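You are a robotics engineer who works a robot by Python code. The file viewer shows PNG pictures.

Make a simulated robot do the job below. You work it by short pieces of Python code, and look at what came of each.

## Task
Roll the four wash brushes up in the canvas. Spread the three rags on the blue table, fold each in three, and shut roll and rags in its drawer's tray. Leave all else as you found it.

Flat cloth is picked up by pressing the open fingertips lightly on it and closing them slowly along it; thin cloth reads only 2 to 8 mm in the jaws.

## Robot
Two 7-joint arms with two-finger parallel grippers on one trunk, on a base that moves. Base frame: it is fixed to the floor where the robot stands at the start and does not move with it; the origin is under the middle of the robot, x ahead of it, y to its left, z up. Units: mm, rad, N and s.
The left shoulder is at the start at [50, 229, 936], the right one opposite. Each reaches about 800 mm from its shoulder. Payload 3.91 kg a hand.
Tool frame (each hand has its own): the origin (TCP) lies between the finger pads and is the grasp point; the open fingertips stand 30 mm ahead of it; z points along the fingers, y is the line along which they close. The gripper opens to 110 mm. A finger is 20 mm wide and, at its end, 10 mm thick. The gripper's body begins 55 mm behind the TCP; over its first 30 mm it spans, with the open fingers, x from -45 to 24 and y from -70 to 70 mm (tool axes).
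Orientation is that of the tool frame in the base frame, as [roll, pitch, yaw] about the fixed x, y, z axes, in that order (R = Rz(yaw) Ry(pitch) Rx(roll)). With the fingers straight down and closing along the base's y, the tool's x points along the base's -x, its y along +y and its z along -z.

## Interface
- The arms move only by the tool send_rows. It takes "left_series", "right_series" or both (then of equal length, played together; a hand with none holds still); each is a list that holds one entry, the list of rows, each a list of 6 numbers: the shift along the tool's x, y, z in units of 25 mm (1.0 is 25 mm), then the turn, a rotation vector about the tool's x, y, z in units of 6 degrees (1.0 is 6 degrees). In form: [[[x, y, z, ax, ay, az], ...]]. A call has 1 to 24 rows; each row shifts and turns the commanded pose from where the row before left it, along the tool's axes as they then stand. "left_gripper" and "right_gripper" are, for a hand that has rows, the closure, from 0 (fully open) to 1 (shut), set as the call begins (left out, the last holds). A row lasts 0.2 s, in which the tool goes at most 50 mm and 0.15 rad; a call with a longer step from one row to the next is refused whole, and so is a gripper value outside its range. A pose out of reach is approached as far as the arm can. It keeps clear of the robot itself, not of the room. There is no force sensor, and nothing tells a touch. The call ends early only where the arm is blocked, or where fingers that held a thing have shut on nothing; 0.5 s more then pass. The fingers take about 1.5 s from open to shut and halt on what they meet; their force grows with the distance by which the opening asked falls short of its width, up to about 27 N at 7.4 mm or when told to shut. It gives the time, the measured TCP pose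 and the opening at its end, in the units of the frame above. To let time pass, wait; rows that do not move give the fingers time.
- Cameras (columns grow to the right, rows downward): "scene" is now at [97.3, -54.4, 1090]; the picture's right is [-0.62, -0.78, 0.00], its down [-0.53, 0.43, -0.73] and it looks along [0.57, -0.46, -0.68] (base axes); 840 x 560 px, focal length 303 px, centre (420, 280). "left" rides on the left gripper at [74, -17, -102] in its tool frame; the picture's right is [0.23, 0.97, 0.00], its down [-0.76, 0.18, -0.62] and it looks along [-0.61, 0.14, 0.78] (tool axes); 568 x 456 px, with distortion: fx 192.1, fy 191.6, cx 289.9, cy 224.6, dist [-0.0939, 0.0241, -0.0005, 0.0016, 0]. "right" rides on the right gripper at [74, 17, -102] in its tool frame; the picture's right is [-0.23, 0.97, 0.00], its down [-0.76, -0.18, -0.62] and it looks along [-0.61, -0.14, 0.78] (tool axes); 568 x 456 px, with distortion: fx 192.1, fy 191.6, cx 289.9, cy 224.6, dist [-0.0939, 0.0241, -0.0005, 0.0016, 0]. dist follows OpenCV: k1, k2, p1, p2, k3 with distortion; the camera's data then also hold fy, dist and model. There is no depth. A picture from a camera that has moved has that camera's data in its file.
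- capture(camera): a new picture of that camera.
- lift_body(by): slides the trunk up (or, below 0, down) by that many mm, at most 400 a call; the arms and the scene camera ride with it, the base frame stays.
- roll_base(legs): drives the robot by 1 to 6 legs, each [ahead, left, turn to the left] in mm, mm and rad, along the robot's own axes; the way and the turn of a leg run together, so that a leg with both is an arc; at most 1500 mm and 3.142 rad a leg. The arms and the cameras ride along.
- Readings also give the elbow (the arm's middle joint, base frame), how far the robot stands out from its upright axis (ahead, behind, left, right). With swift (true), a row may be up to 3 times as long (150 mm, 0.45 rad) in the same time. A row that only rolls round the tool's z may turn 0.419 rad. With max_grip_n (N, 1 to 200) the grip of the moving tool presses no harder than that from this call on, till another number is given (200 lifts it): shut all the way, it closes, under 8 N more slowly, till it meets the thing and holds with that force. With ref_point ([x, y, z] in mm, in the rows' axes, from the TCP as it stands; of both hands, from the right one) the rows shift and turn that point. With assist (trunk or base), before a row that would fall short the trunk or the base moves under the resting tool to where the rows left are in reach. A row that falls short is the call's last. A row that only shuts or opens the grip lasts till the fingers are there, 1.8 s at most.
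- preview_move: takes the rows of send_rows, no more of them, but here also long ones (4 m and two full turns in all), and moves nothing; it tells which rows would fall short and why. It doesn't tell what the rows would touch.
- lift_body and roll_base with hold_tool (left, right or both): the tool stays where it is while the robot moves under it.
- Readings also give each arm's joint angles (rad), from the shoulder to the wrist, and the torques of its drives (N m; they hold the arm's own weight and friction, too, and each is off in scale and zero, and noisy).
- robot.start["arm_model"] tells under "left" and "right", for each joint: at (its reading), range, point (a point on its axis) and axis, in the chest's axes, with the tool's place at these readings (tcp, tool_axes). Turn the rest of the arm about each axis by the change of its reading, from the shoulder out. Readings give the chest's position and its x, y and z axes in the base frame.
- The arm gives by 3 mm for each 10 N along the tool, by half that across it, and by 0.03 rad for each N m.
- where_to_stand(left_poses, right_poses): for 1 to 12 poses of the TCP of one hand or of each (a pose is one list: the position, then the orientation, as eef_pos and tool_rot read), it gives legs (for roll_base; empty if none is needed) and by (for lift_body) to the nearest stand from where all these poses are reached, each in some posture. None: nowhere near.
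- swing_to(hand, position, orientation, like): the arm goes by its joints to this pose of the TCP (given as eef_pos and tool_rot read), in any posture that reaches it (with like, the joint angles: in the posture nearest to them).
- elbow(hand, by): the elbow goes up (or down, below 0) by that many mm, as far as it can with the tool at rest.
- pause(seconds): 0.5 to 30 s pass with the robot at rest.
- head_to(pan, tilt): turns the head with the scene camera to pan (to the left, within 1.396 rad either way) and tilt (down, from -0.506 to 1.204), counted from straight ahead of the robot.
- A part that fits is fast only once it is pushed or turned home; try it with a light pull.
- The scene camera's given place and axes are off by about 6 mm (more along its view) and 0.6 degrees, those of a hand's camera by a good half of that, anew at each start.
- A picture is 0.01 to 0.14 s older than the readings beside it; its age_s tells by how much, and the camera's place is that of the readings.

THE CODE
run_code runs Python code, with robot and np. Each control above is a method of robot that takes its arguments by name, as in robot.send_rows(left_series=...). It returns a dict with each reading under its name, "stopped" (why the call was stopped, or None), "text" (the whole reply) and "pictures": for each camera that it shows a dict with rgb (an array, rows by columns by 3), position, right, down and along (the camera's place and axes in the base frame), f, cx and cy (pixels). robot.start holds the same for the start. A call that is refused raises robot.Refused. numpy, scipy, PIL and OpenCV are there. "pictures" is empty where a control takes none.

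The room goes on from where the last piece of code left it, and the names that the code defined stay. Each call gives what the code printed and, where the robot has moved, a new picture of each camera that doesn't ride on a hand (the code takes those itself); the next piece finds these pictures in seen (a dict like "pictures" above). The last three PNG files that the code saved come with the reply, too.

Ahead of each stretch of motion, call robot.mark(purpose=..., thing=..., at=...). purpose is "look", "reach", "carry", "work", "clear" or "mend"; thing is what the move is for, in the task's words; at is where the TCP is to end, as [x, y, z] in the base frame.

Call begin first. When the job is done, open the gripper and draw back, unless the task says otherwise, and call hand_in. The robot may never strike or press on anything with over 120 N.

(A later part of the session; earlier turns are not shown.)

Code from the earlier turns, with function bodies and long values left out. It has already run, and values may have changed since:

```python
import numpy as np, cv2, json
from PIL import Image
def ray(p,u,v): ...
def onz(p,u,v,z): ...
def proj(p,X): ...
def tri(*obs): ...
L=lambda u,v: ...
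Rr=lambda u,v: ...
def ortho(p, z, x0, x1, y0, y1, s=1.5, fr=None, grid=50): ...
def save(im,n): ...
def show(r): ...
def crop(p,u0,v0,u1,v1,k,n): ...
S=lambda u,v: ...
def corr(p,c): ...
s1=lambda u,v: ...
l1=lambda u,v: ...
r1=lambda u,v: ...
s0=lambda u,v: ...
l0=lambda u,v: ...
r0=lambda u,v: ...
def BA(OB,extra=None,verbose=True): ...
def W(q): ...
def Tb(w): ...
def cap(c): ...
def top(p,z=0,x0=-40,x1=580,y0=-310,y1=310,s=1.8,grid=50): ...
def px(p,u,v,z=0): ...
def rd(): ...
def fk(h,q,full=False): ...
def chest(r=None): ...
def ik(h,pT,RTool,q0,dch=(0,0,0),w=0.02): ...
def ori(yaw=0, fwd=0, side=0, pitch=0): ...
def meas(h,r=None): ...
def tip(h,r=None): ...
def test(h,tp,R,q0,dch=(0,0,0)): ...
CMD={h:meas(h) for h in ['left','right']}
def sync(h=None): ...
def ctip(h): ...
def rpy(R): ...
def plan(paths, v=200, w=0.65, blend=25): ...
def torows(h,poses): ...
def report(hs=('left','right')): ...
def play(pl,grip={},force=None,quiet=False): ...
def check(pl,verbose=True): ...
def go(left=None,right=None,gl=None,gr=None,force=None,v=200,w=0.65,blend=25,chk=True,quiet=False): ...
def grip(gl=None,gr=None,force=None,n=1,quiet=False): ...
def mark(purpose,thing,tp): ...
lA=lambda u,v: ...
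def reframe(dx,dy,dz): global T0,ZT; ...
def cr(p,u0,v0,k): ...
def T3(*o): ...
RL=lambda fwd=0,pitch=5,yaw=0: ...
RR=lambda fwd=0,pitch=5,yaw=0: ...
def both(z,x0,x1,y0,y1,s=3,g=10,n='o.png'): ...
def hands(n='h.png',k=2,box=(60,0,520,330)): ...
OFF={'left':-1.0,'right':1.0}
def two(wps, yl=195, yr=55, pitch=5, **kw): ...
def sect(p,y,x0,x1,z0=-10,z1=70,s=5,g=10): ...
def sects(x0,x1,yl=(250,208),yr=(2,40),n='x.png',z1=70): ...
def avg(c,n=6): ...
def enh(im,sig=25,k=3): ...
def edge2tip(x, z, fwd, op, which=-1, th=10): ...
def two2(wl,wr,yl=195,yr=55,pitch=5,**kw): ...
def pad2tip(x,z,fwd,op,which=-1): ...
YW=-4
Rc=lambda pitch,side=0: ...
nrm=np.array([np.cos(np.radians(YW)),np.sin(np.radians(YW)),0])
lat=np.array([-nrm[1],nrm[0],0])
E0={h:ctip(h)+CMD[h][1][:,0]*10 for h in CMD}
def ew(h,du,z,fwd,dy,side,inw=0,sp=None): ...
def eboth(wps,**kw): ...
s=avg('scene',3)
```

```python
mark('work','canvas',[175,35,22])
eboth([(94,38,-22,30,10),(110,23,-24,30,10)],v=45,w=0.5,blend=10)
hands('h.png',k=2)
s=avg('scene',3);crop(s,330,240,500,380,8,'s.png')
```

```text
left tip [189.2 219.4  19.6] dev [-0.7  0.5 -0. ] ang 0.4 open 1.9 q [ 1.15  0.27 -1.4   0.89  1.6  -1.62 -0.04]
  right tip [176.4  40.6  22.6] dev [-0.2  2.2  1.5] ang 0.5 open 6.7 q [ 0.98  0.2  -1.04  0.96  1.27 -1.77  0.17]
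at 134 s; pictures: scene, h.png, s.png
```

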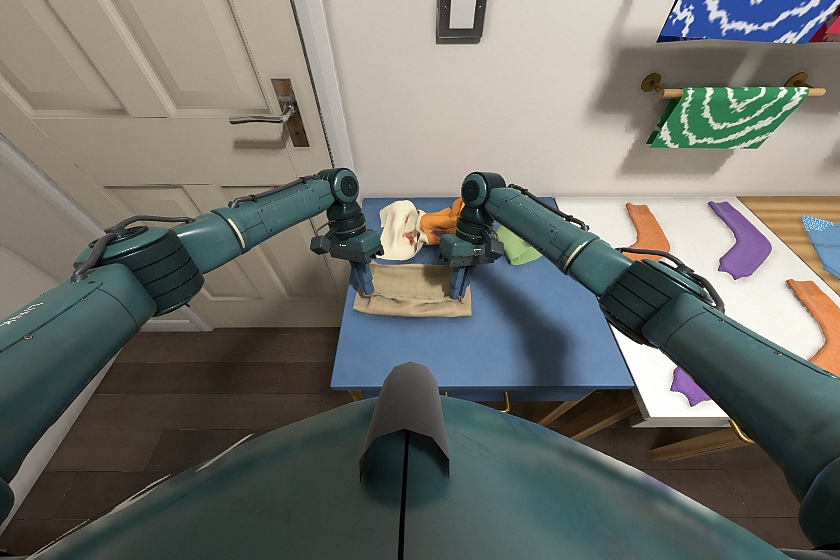

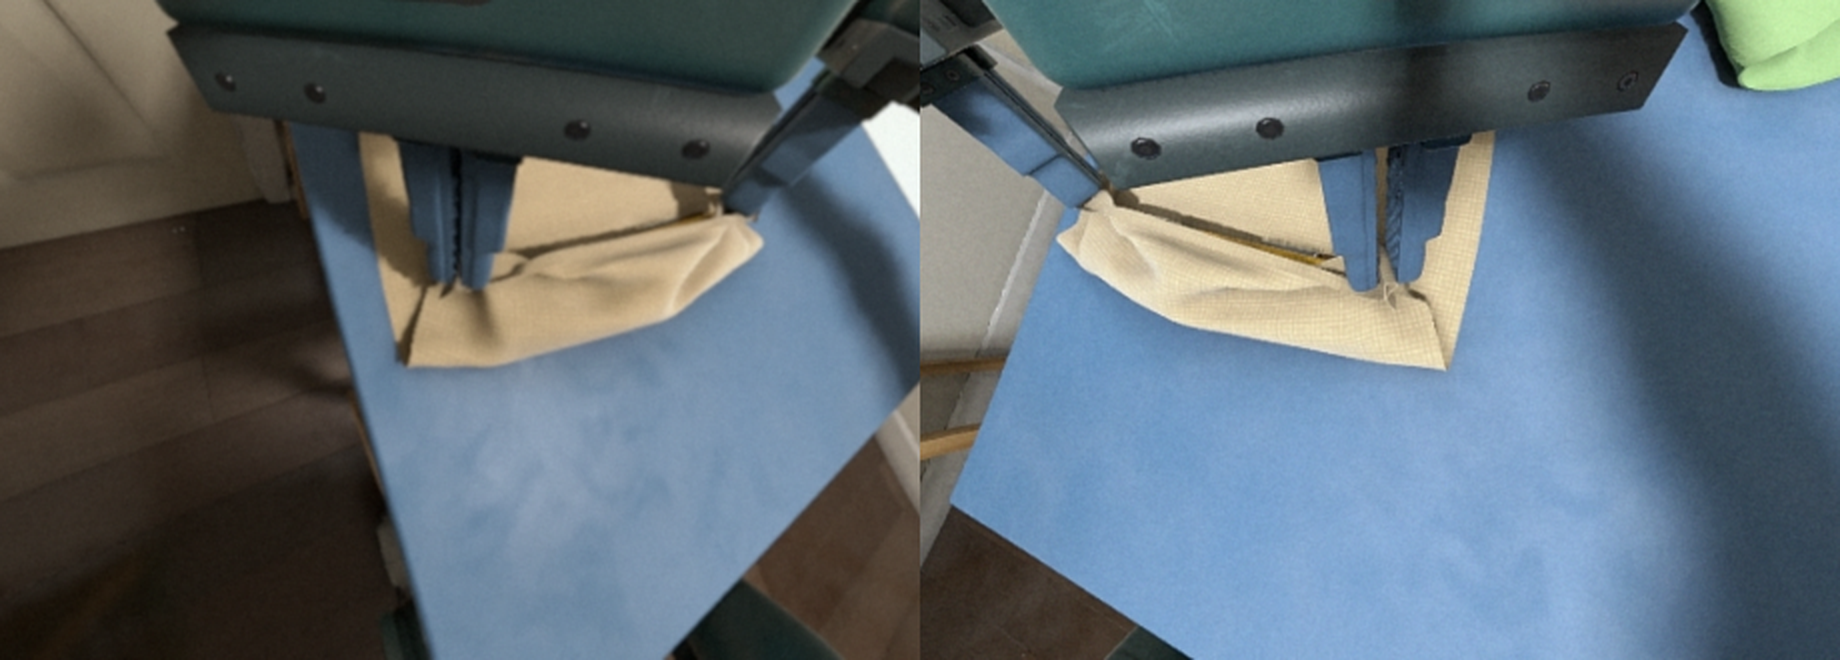

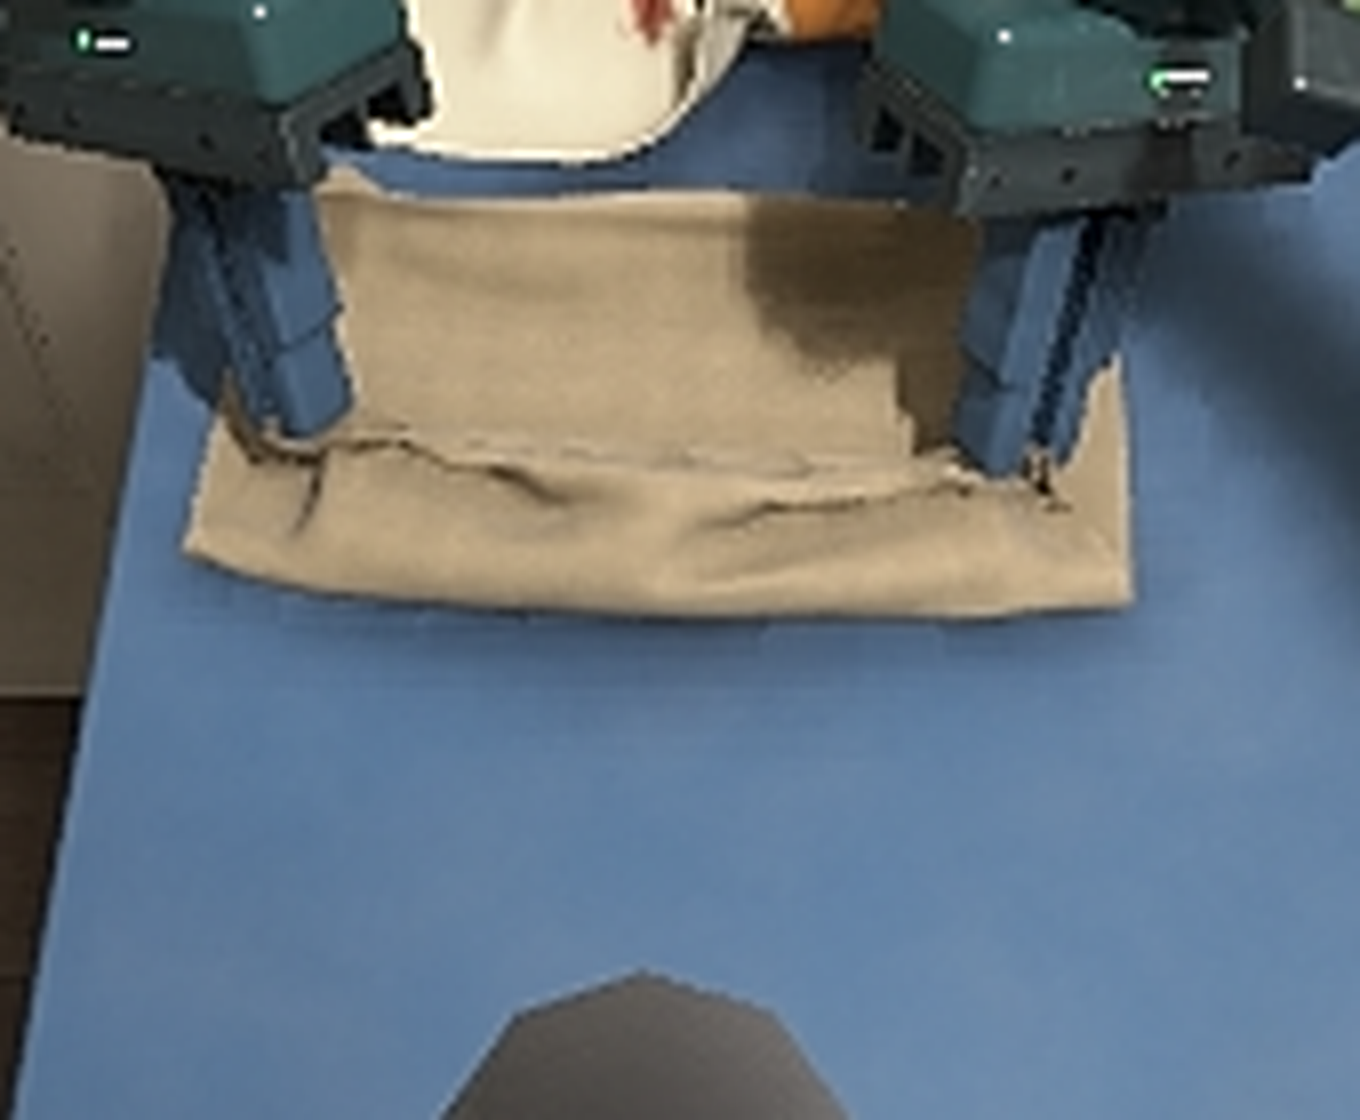

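```python
eboth([(119,16,-24,30,10)],v=30,w=0.5)
hands('h0.png',k=2)
mark('clear','canvas',[200,25,70])
grip(gl=22,gr=24,quiet=True)
eboth([(132,40,-22,30,10,-6,60),(150,75,-8,25,10,-12,120)],v=60,w=0.5,blend=10)
hands('h.png',k=2)
s=avg('scene',3);crop(s,330,240,500,380,8,'s.png')
```

```text
left tip [197.7 218.7  13.4] dev [-1.2  0.4  0.7] ang 0.3 open 1.9 q [ 1.16  0.23 -1.4   0.8   1.59 -1.61 -0.09]
  right tip [185.8  39.6  15.4] dev [0.3 1.8 1.3] ang 0.3 open 6.7 q [ 1.    0.16 -1.04  0.86  1.26 -1.75  0.11]
  left tip [231.  229.5  74.8] dev [-0.7  0.3  1.1] ang 0.1 open 21.8 q [ 1.25  0.42 -1.39  1.17  1.51 -1.48  0.2 ]
  right tip [216.4  24.   76.6] dev [-0.3  1.5  1.3] ang 0.3 open 23.7 q [ 1.02  0.33 -0.99  1.25  1.17 -1.71  0.37]
at 138 s; pictures: scene, h0.png, h.png, s.png
```

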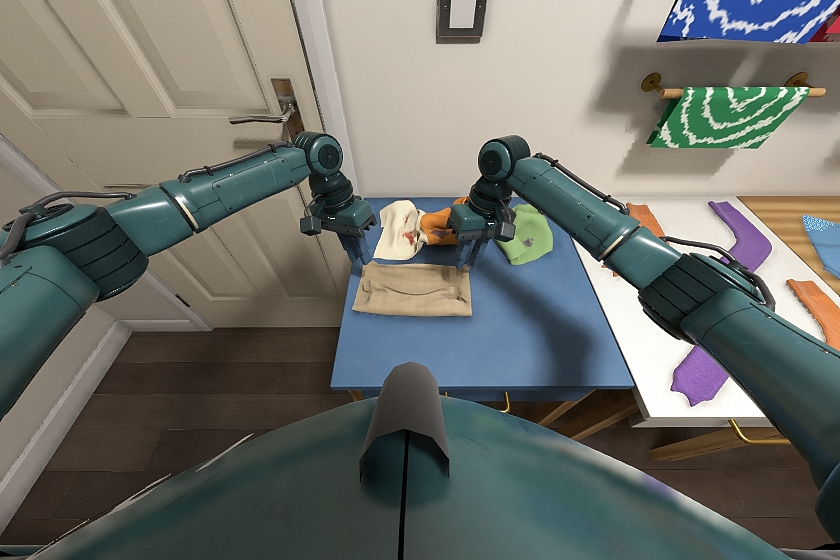

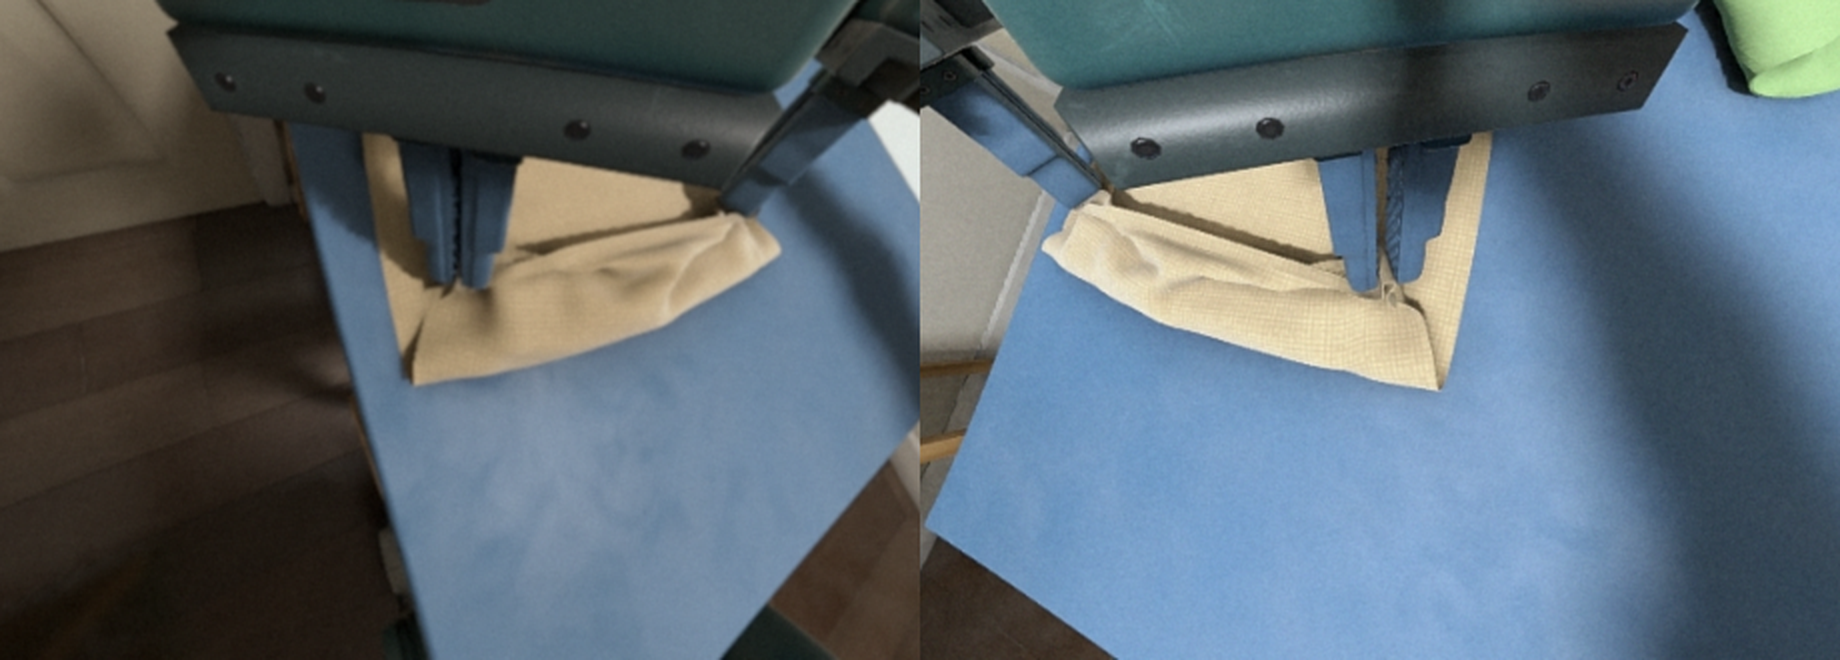

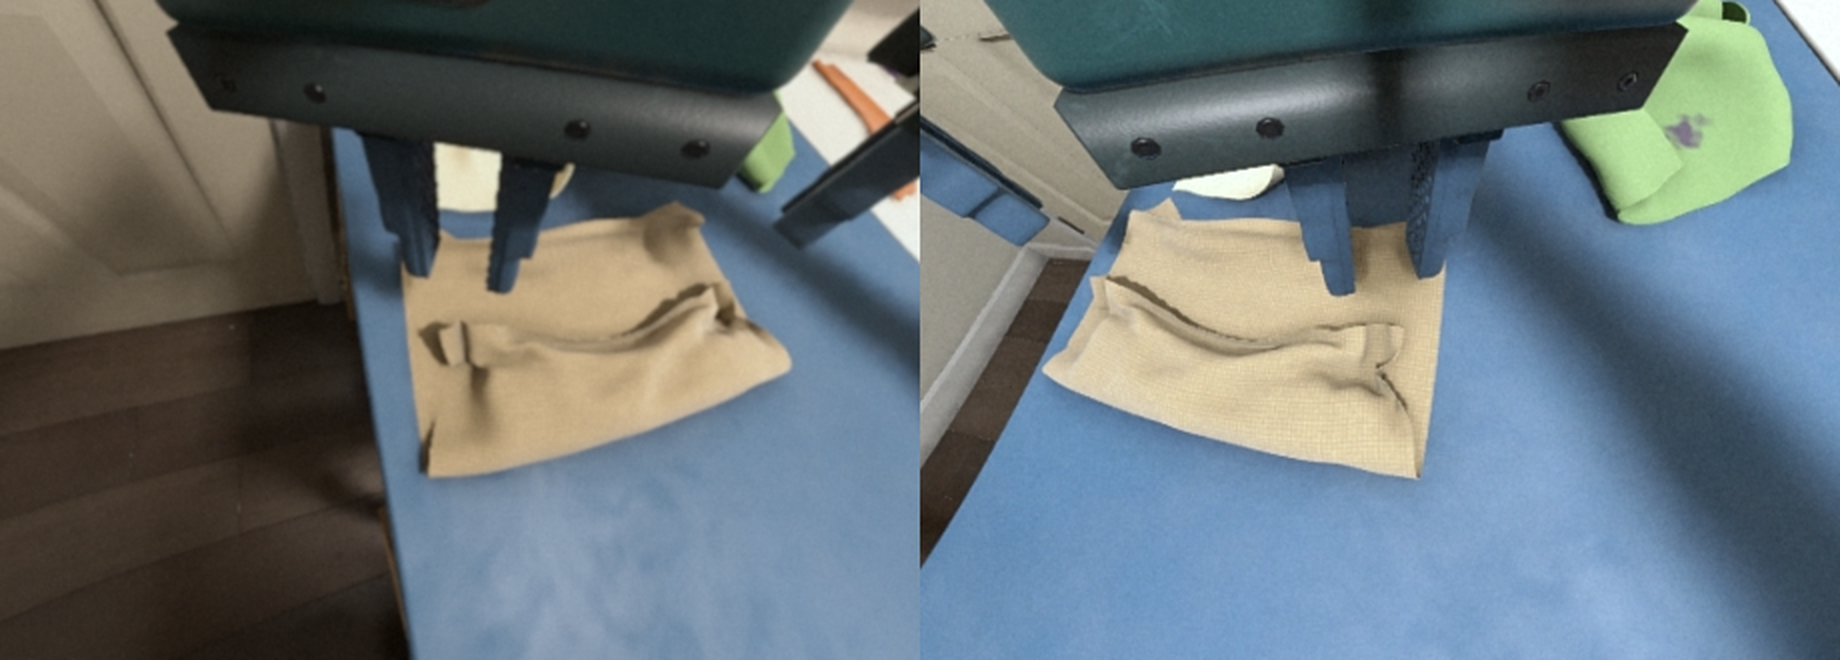

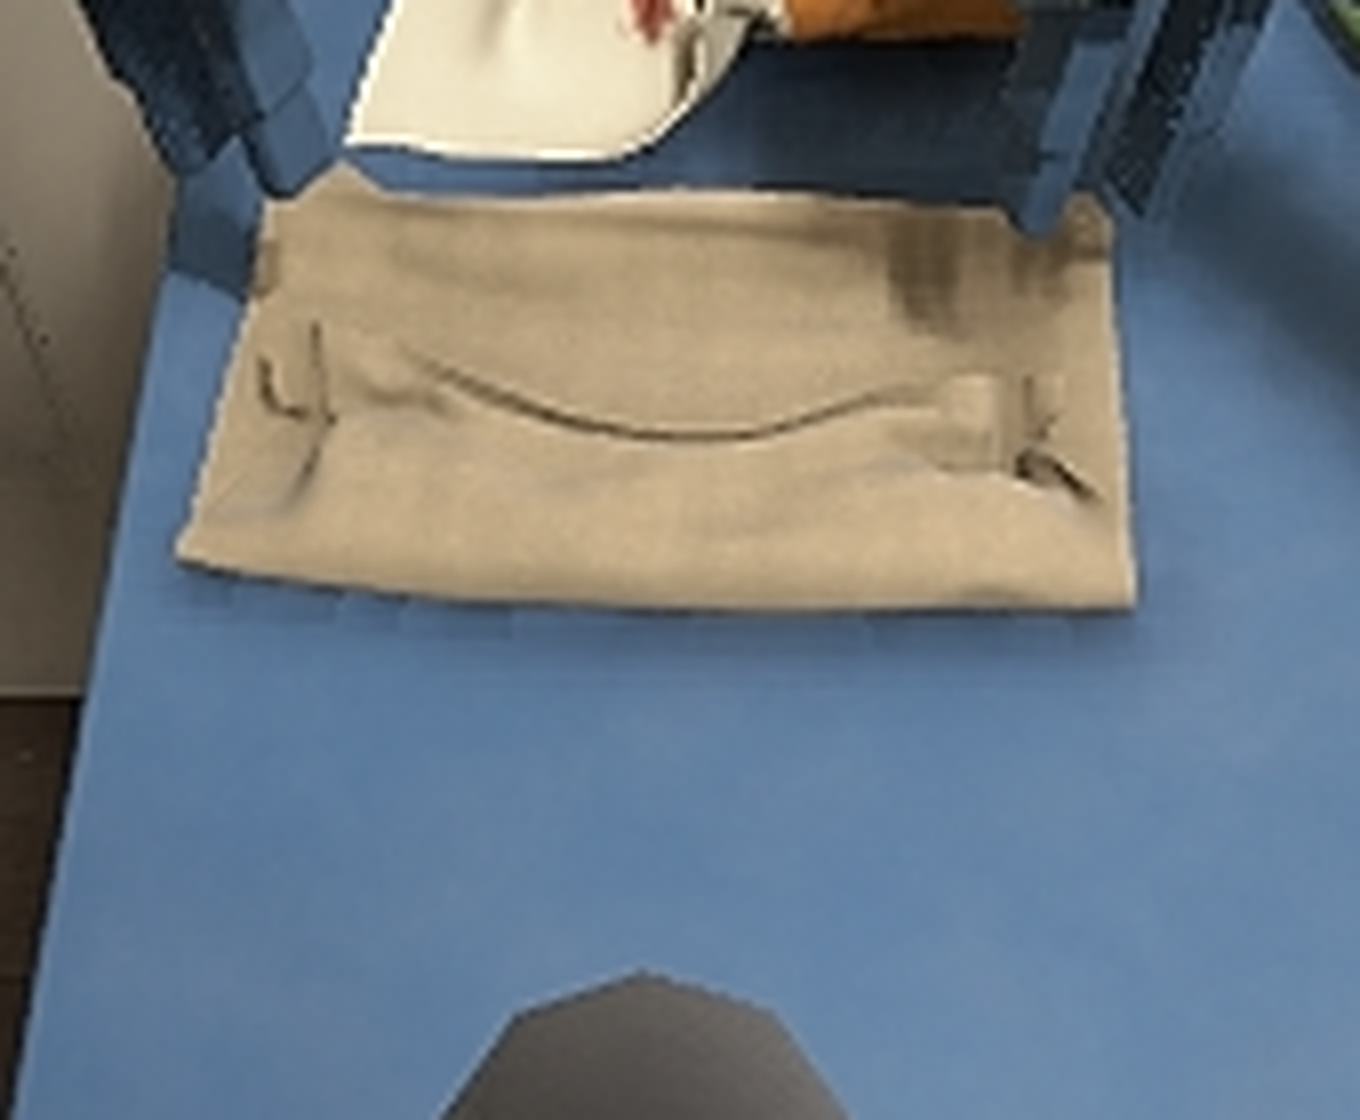

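```python
a,b,s=avg('left',3),avg('right',3),avg('scene',3)
save(np.vstack([enh(top(p,z,120,310,-20,275,4,20),k=1.6) for p,z in ((s,5),)]),'s.png')
save(np.hstack([enh(top(p,5,120,310,-20,275,3.2,20),k=1.6) for p in (a,b)]),'o.png')
save(np.hstack([enh(top(p,18,120,310,-20,275,3.2,20),k=1.6) for p in (a,b)]),'o2.png')
```

```text
at 138 s; pictures: s.png, o.png, o2.png
```

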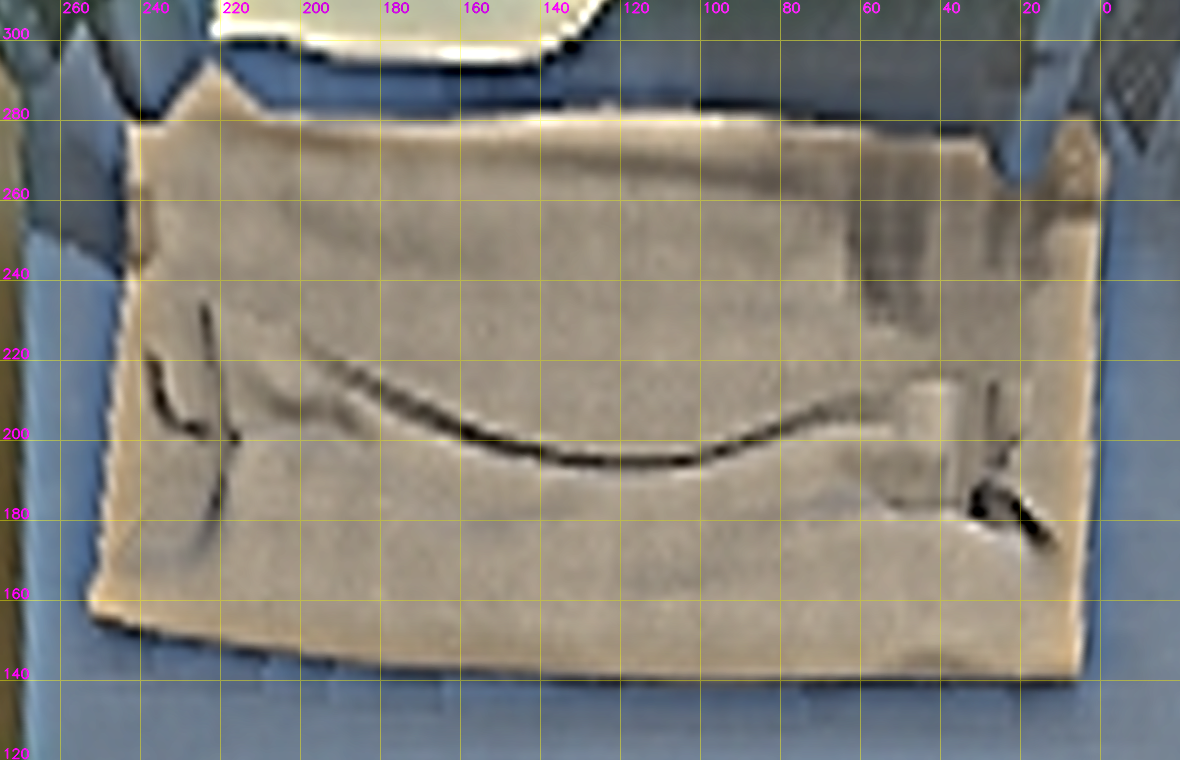

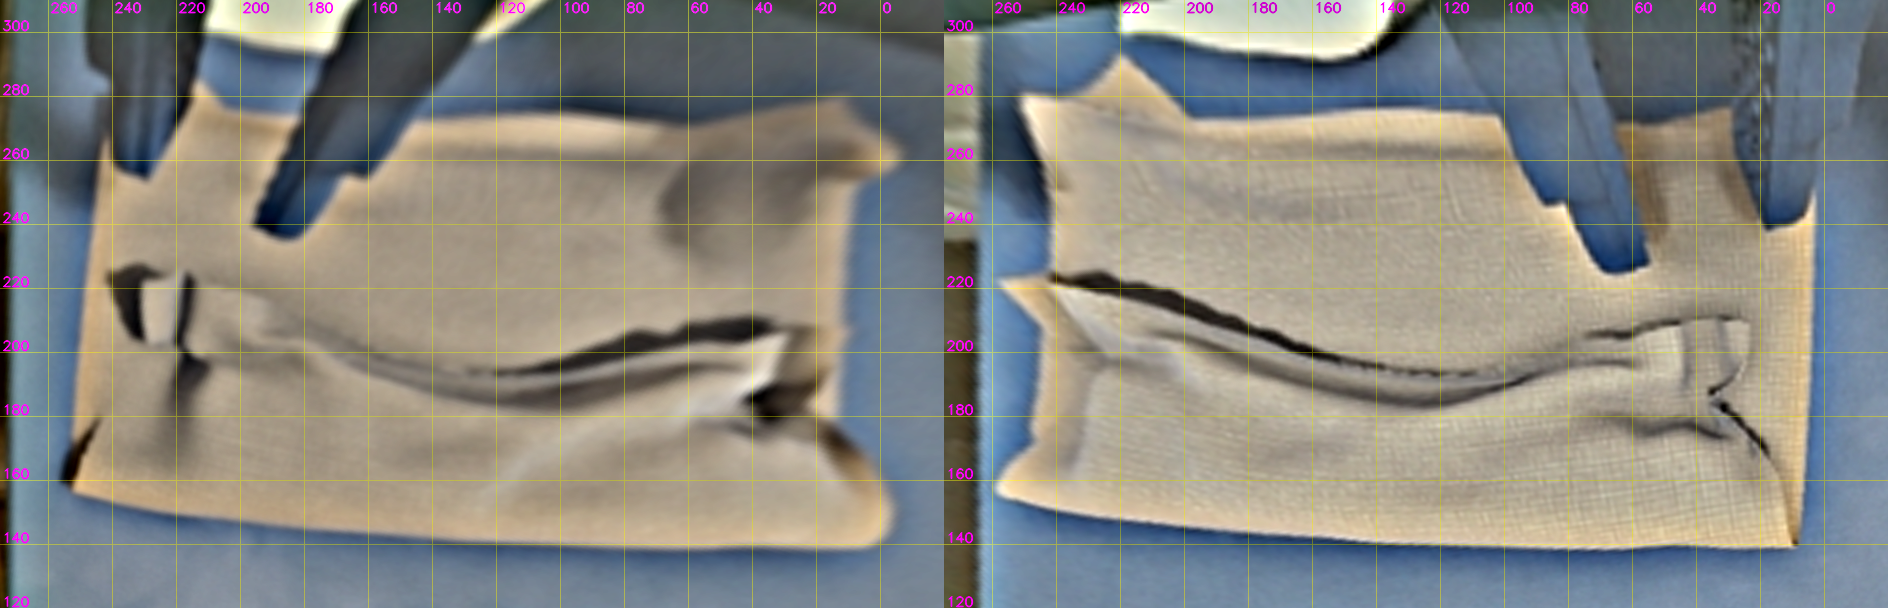

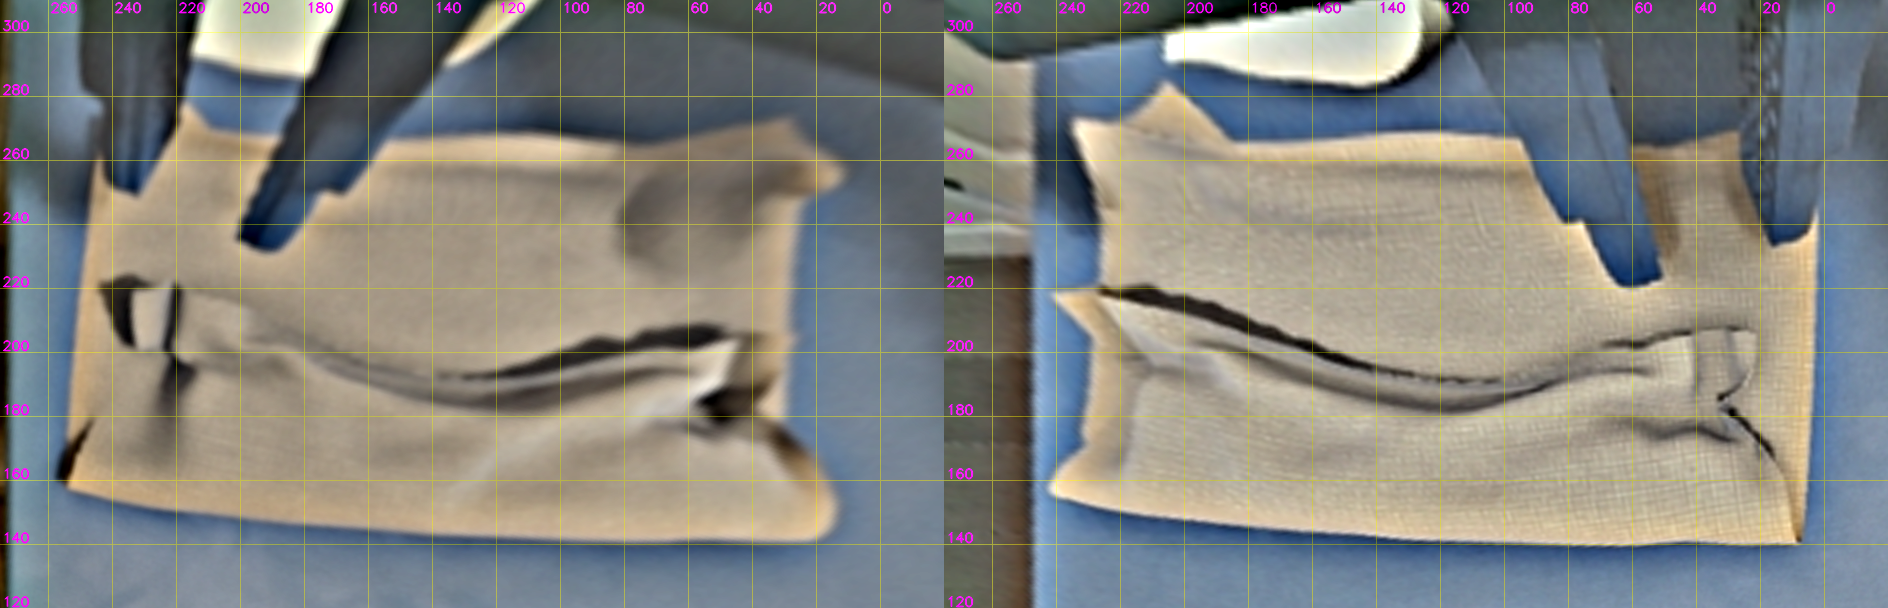

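```python
mark('reach','canvas',[275,18,3])
go(left=[([287,222,36],ori(-20,pitch=0))],right=[([275,18,36],ori(25,pitch=0))],gl=30,gr=30,v=120)
a,b=avg('left',3),avg('right',3)
save(np.hstack([enh(top(a,2,220,330,160,280,7,10),k=1.6),enh(top(b,2,220,330,-30,90,7,10),k=1.6)]),'o.png')
im=np.hstack([a['rgb'][60:280,170:410][::-1,::-1],b['rgb'][60:280,170:410][::-1,::-1]])
Image.fromarray(enh(im,k=1.6)).resize((im.shape[1]*4,im.shape[0]*4),Image.BICUBIC).save('h.png')
```

```text
left tip [286.2 223.1  36.2] dev [-0.8  1.1  0.2] ang 0.2 open 29.6 q [ 1.26  0.21 -1.47  0.88  1.31 -1.4   0.32]
  right tip [274.7  19.9  37. ] dev [-0.3  1.9  1. ] ang 0.2 open 29.6 q [ 1.09  0.18 -1.11  0.95  0.98 -1.56  0.22]
at 139 s; pictures: scene, o.png, h.png
```

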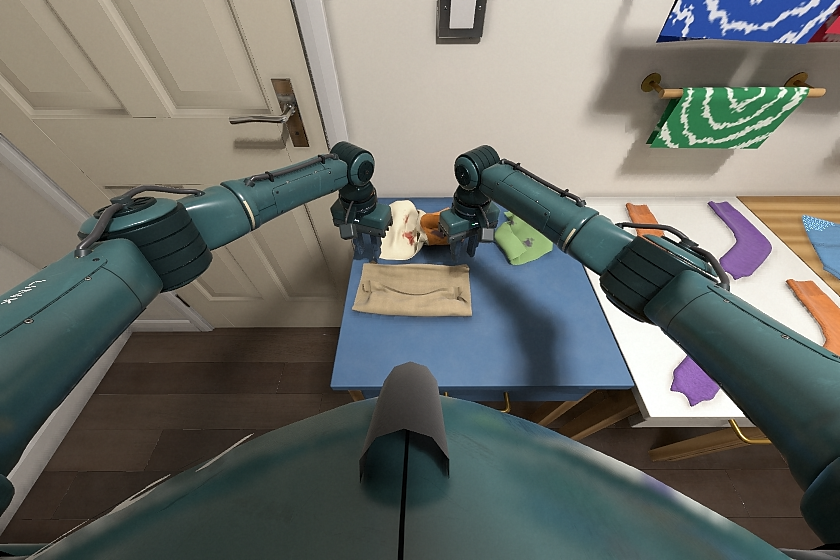

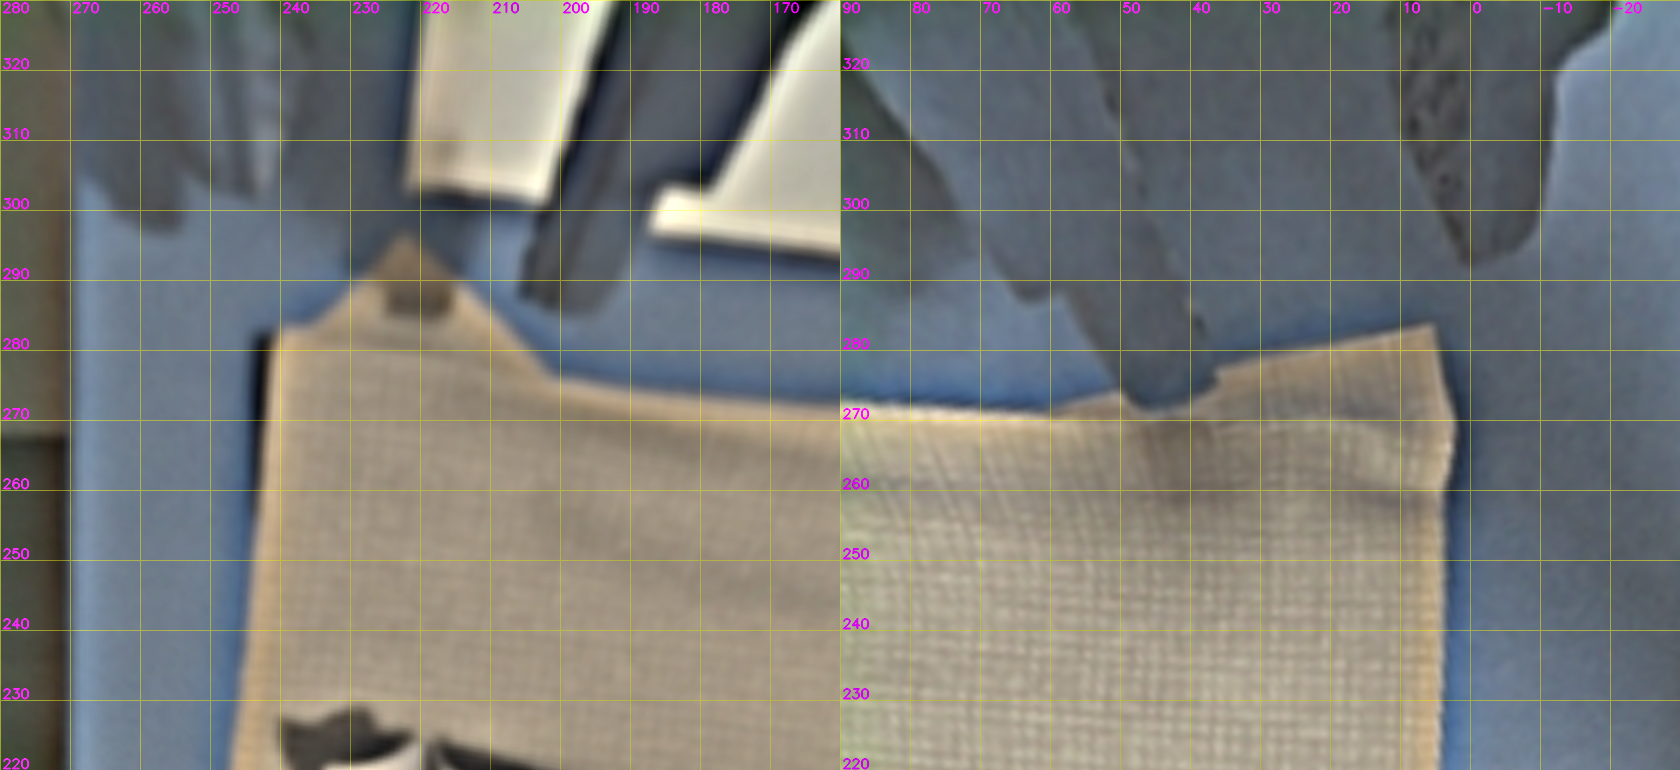

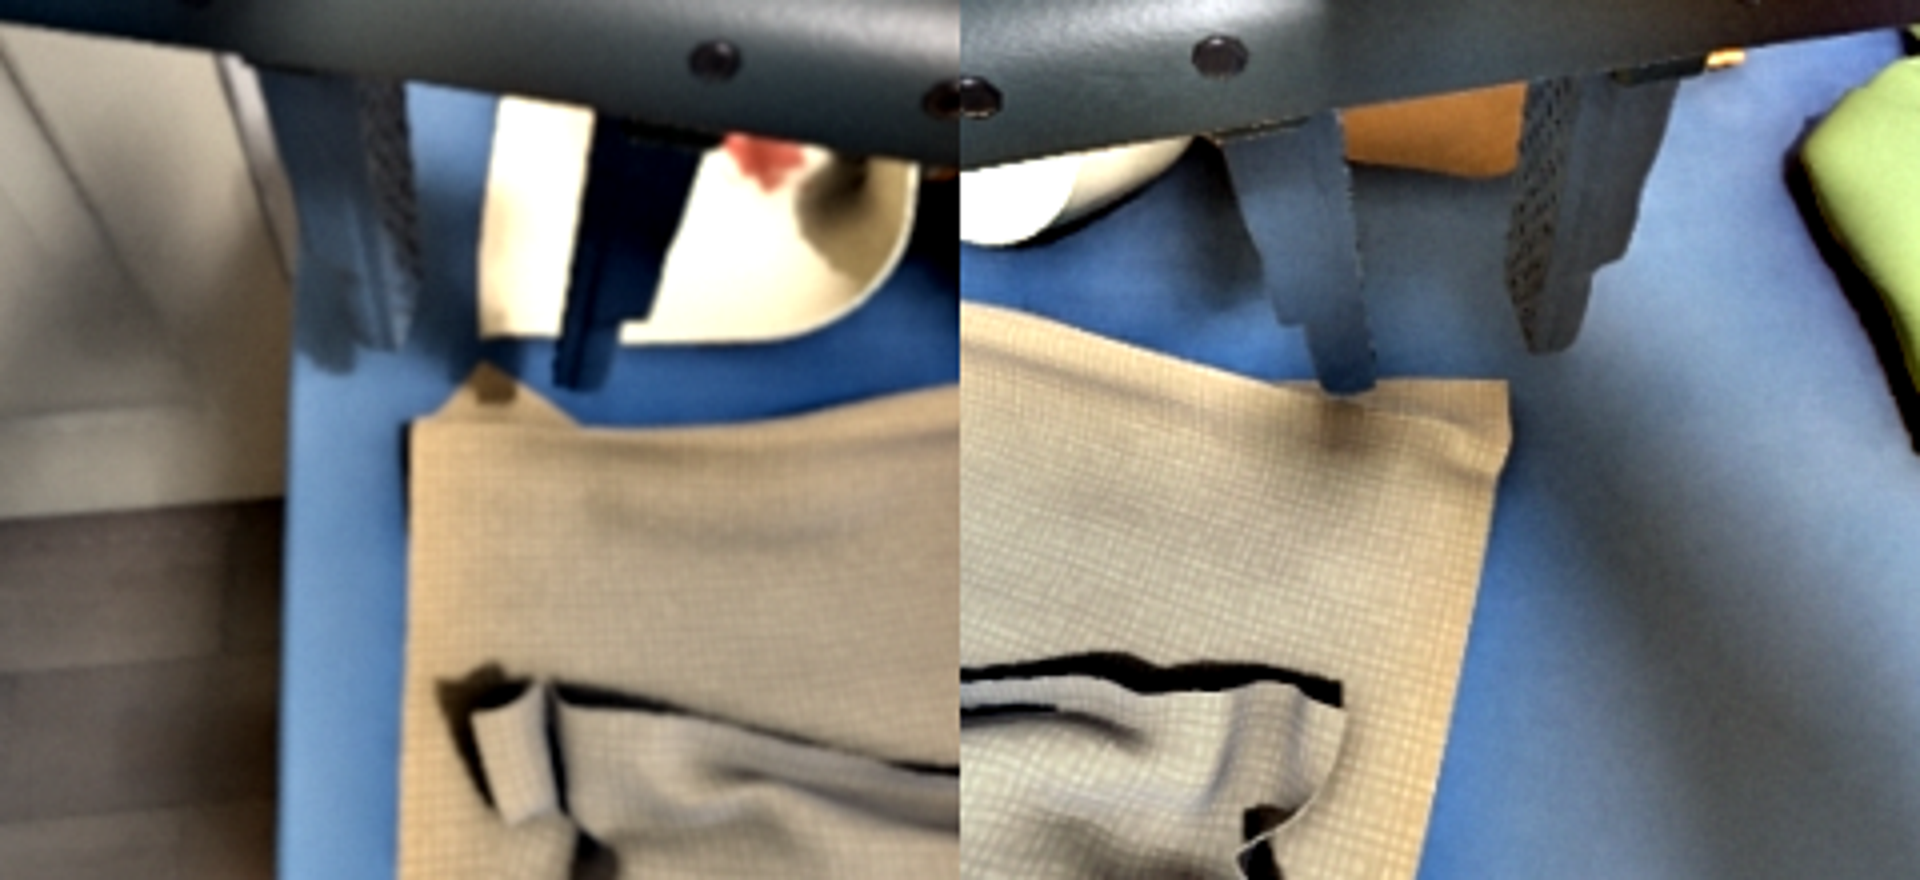

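```python
Rl=ori(0);Rr_=ori(12)
go(left=[([289.5,221,12],Rl,60),([289.5,221,-2.2],Rl,25)],right=[([278,19,13],Rr_,60),([278,19,0],Rr_,25)],gl=23,gr=26)
hands('h0.png',k=3,box=(140,60,440,300))
mark('work','canvas',[278,21,3])
grip(gl=0,gr=0,force=20)
hands('h1.png',k=3,box=(140,60,440,300))
go(left=[([284,221,18],ori(8),40)],right=[([274,21,20],ori(8),40)])
hands('h.png',k=2)
```

```text
left tip [288.1 222.2  -0.5] dev [-1.4  1.2  1.7] ang 0.2 open 22.6 q [ 1.21  0.15 -1.49  0.74  1.3  -1.32  0.61]
  right tip [277.8  21.2   2.3] dev [-0.2  2.2  2.3] ang 0.1 open 25.5 q [ 1.06  0.13 -1.13  0.83  0.96 -1.48  0.4 ]
  left tip [288.2 221.5  -0.4] dev [-1.3  0.5  1.8] ang 0.4 open 0.0 q [ 1.21  0.15 -1.49  0.75  1.3  -1.32  0.61]
  right tip [277.9  22.    2.3] dev [-0.1  3.   2.3] ang 0.3 open 1.9 q [ 1.06  0.13 -1.13  0.83  0.96 -1.47  0.4 ]
  left tip [283.3 221.9  17.9] dev [-0.7  0.9 -0.1] ang 0.2 open 0.0 q [ 1.22  0.2  -1.47  0.85  1.3  -1.37  0.8 ]
  right tip [273.9  22.7  21.1] dev [-0.1  1.7  1.1] ang 0.2 open 1.9 q [ 1.06  0.16 -1.11  0.92  0.96 -1.53  0.51]
at 147 s; pictures: scene, h0.png, h1.png, h.png
```

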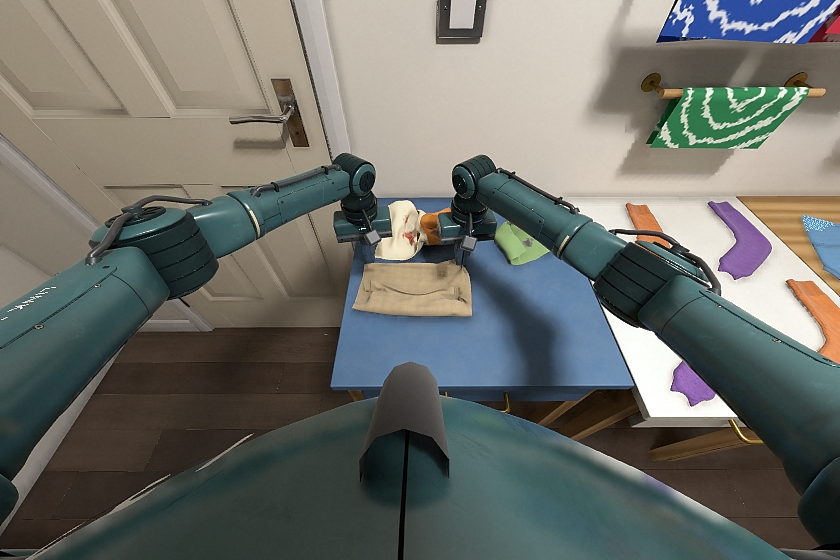

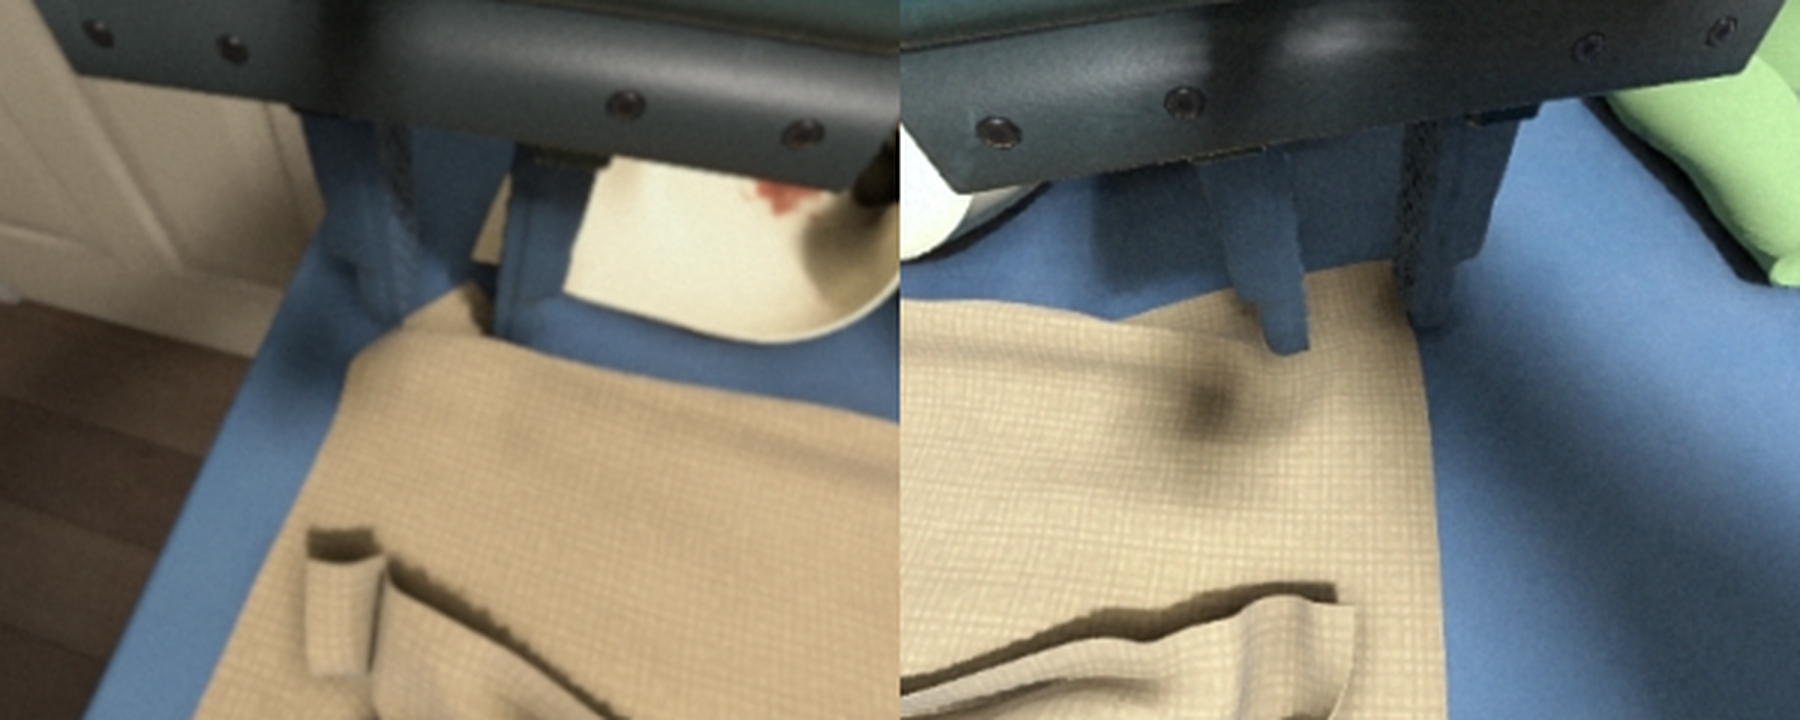

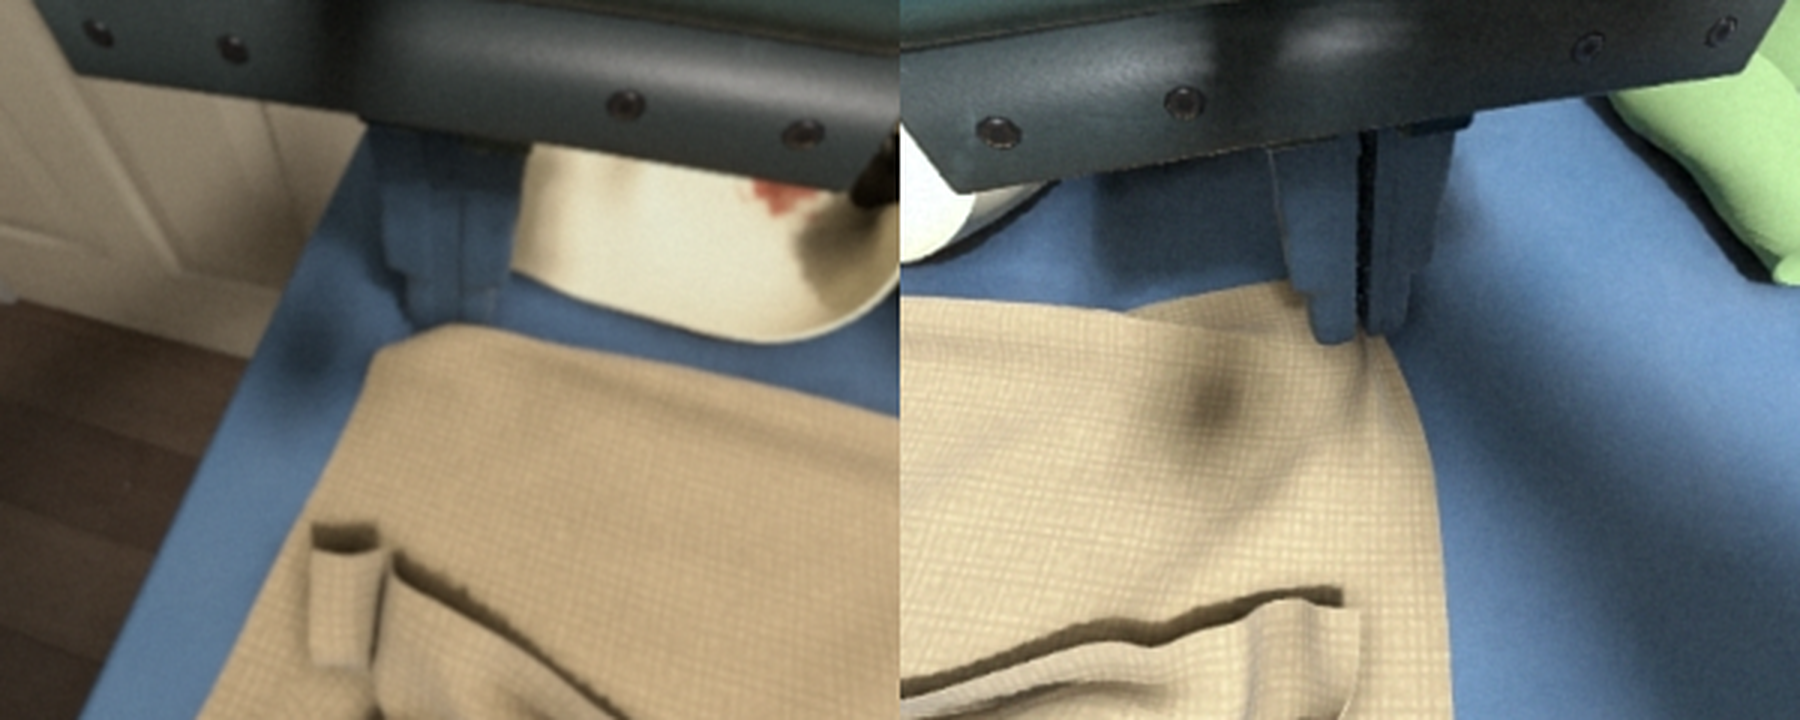

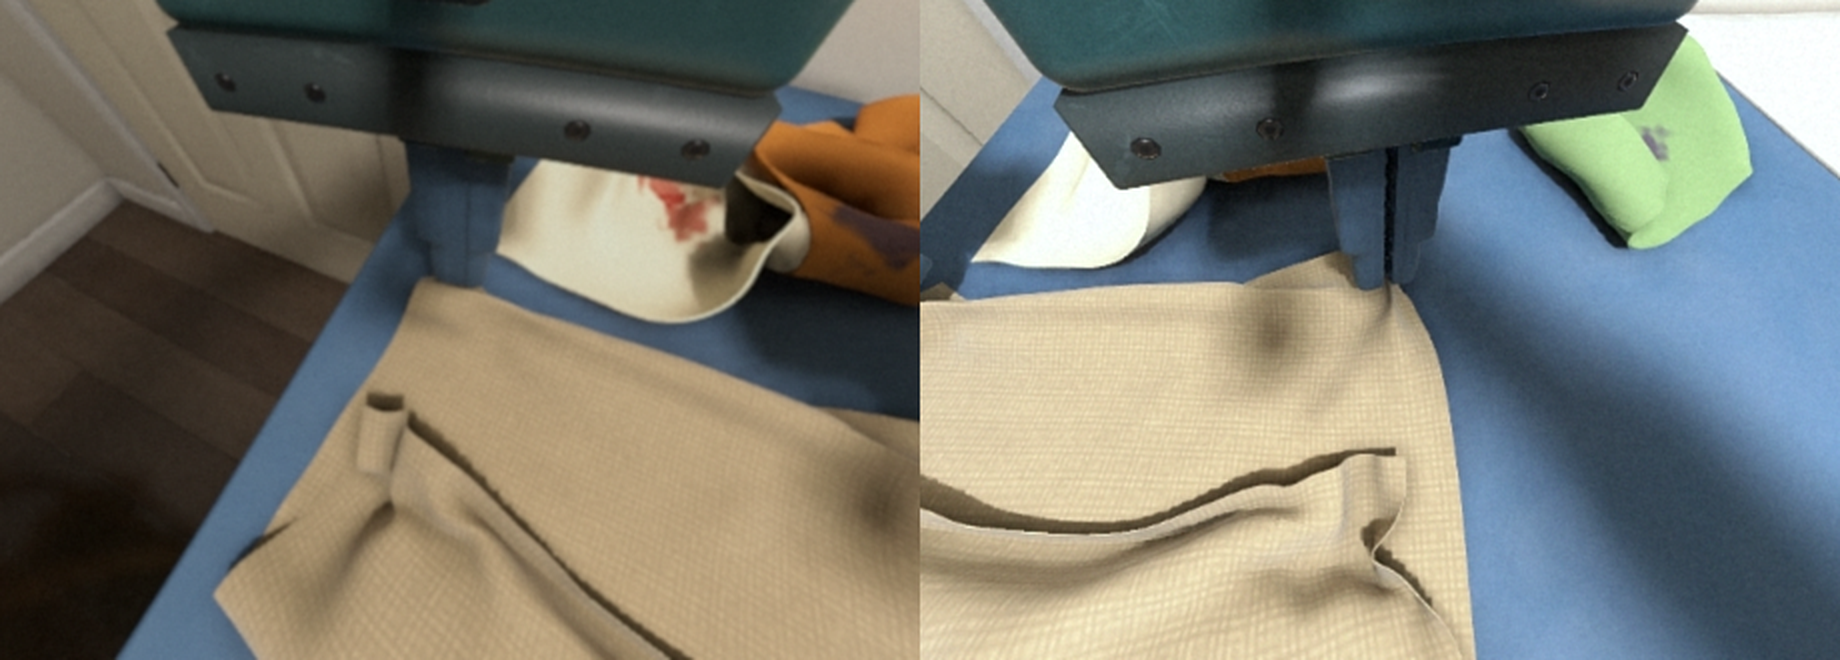

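```python
mark('mend','canvas',[283,222,3])
go(left=[([292,226,32],ori(-55),80)],gl=28)
a,b=avg('left',4),avg('right',3)
save(np.hstack([enh(top(a,2,230,330,160,280,7,10),k=1.6),enh(top(b,2,230,330,160,280,7,10),k=1.6)]),'o.png')
im=a['rgb'][80:280,170:410][::-1,::-1]
Image.fromarray(enh(im,k=1.6)).resize((im.shape[1]*5,im.shape[0]*5),Image.BICUBIC).save('h.png')
```

```text
left tip [291.  227.1  32.7] dev [-1.   1.1  0.7] ang 0.1 open 28.1 q [ 1.27  0.2  -1.5   0.83  1.35 -1.37 -0.32]
at 149 s; pictures: scene, o.png, h.png
```

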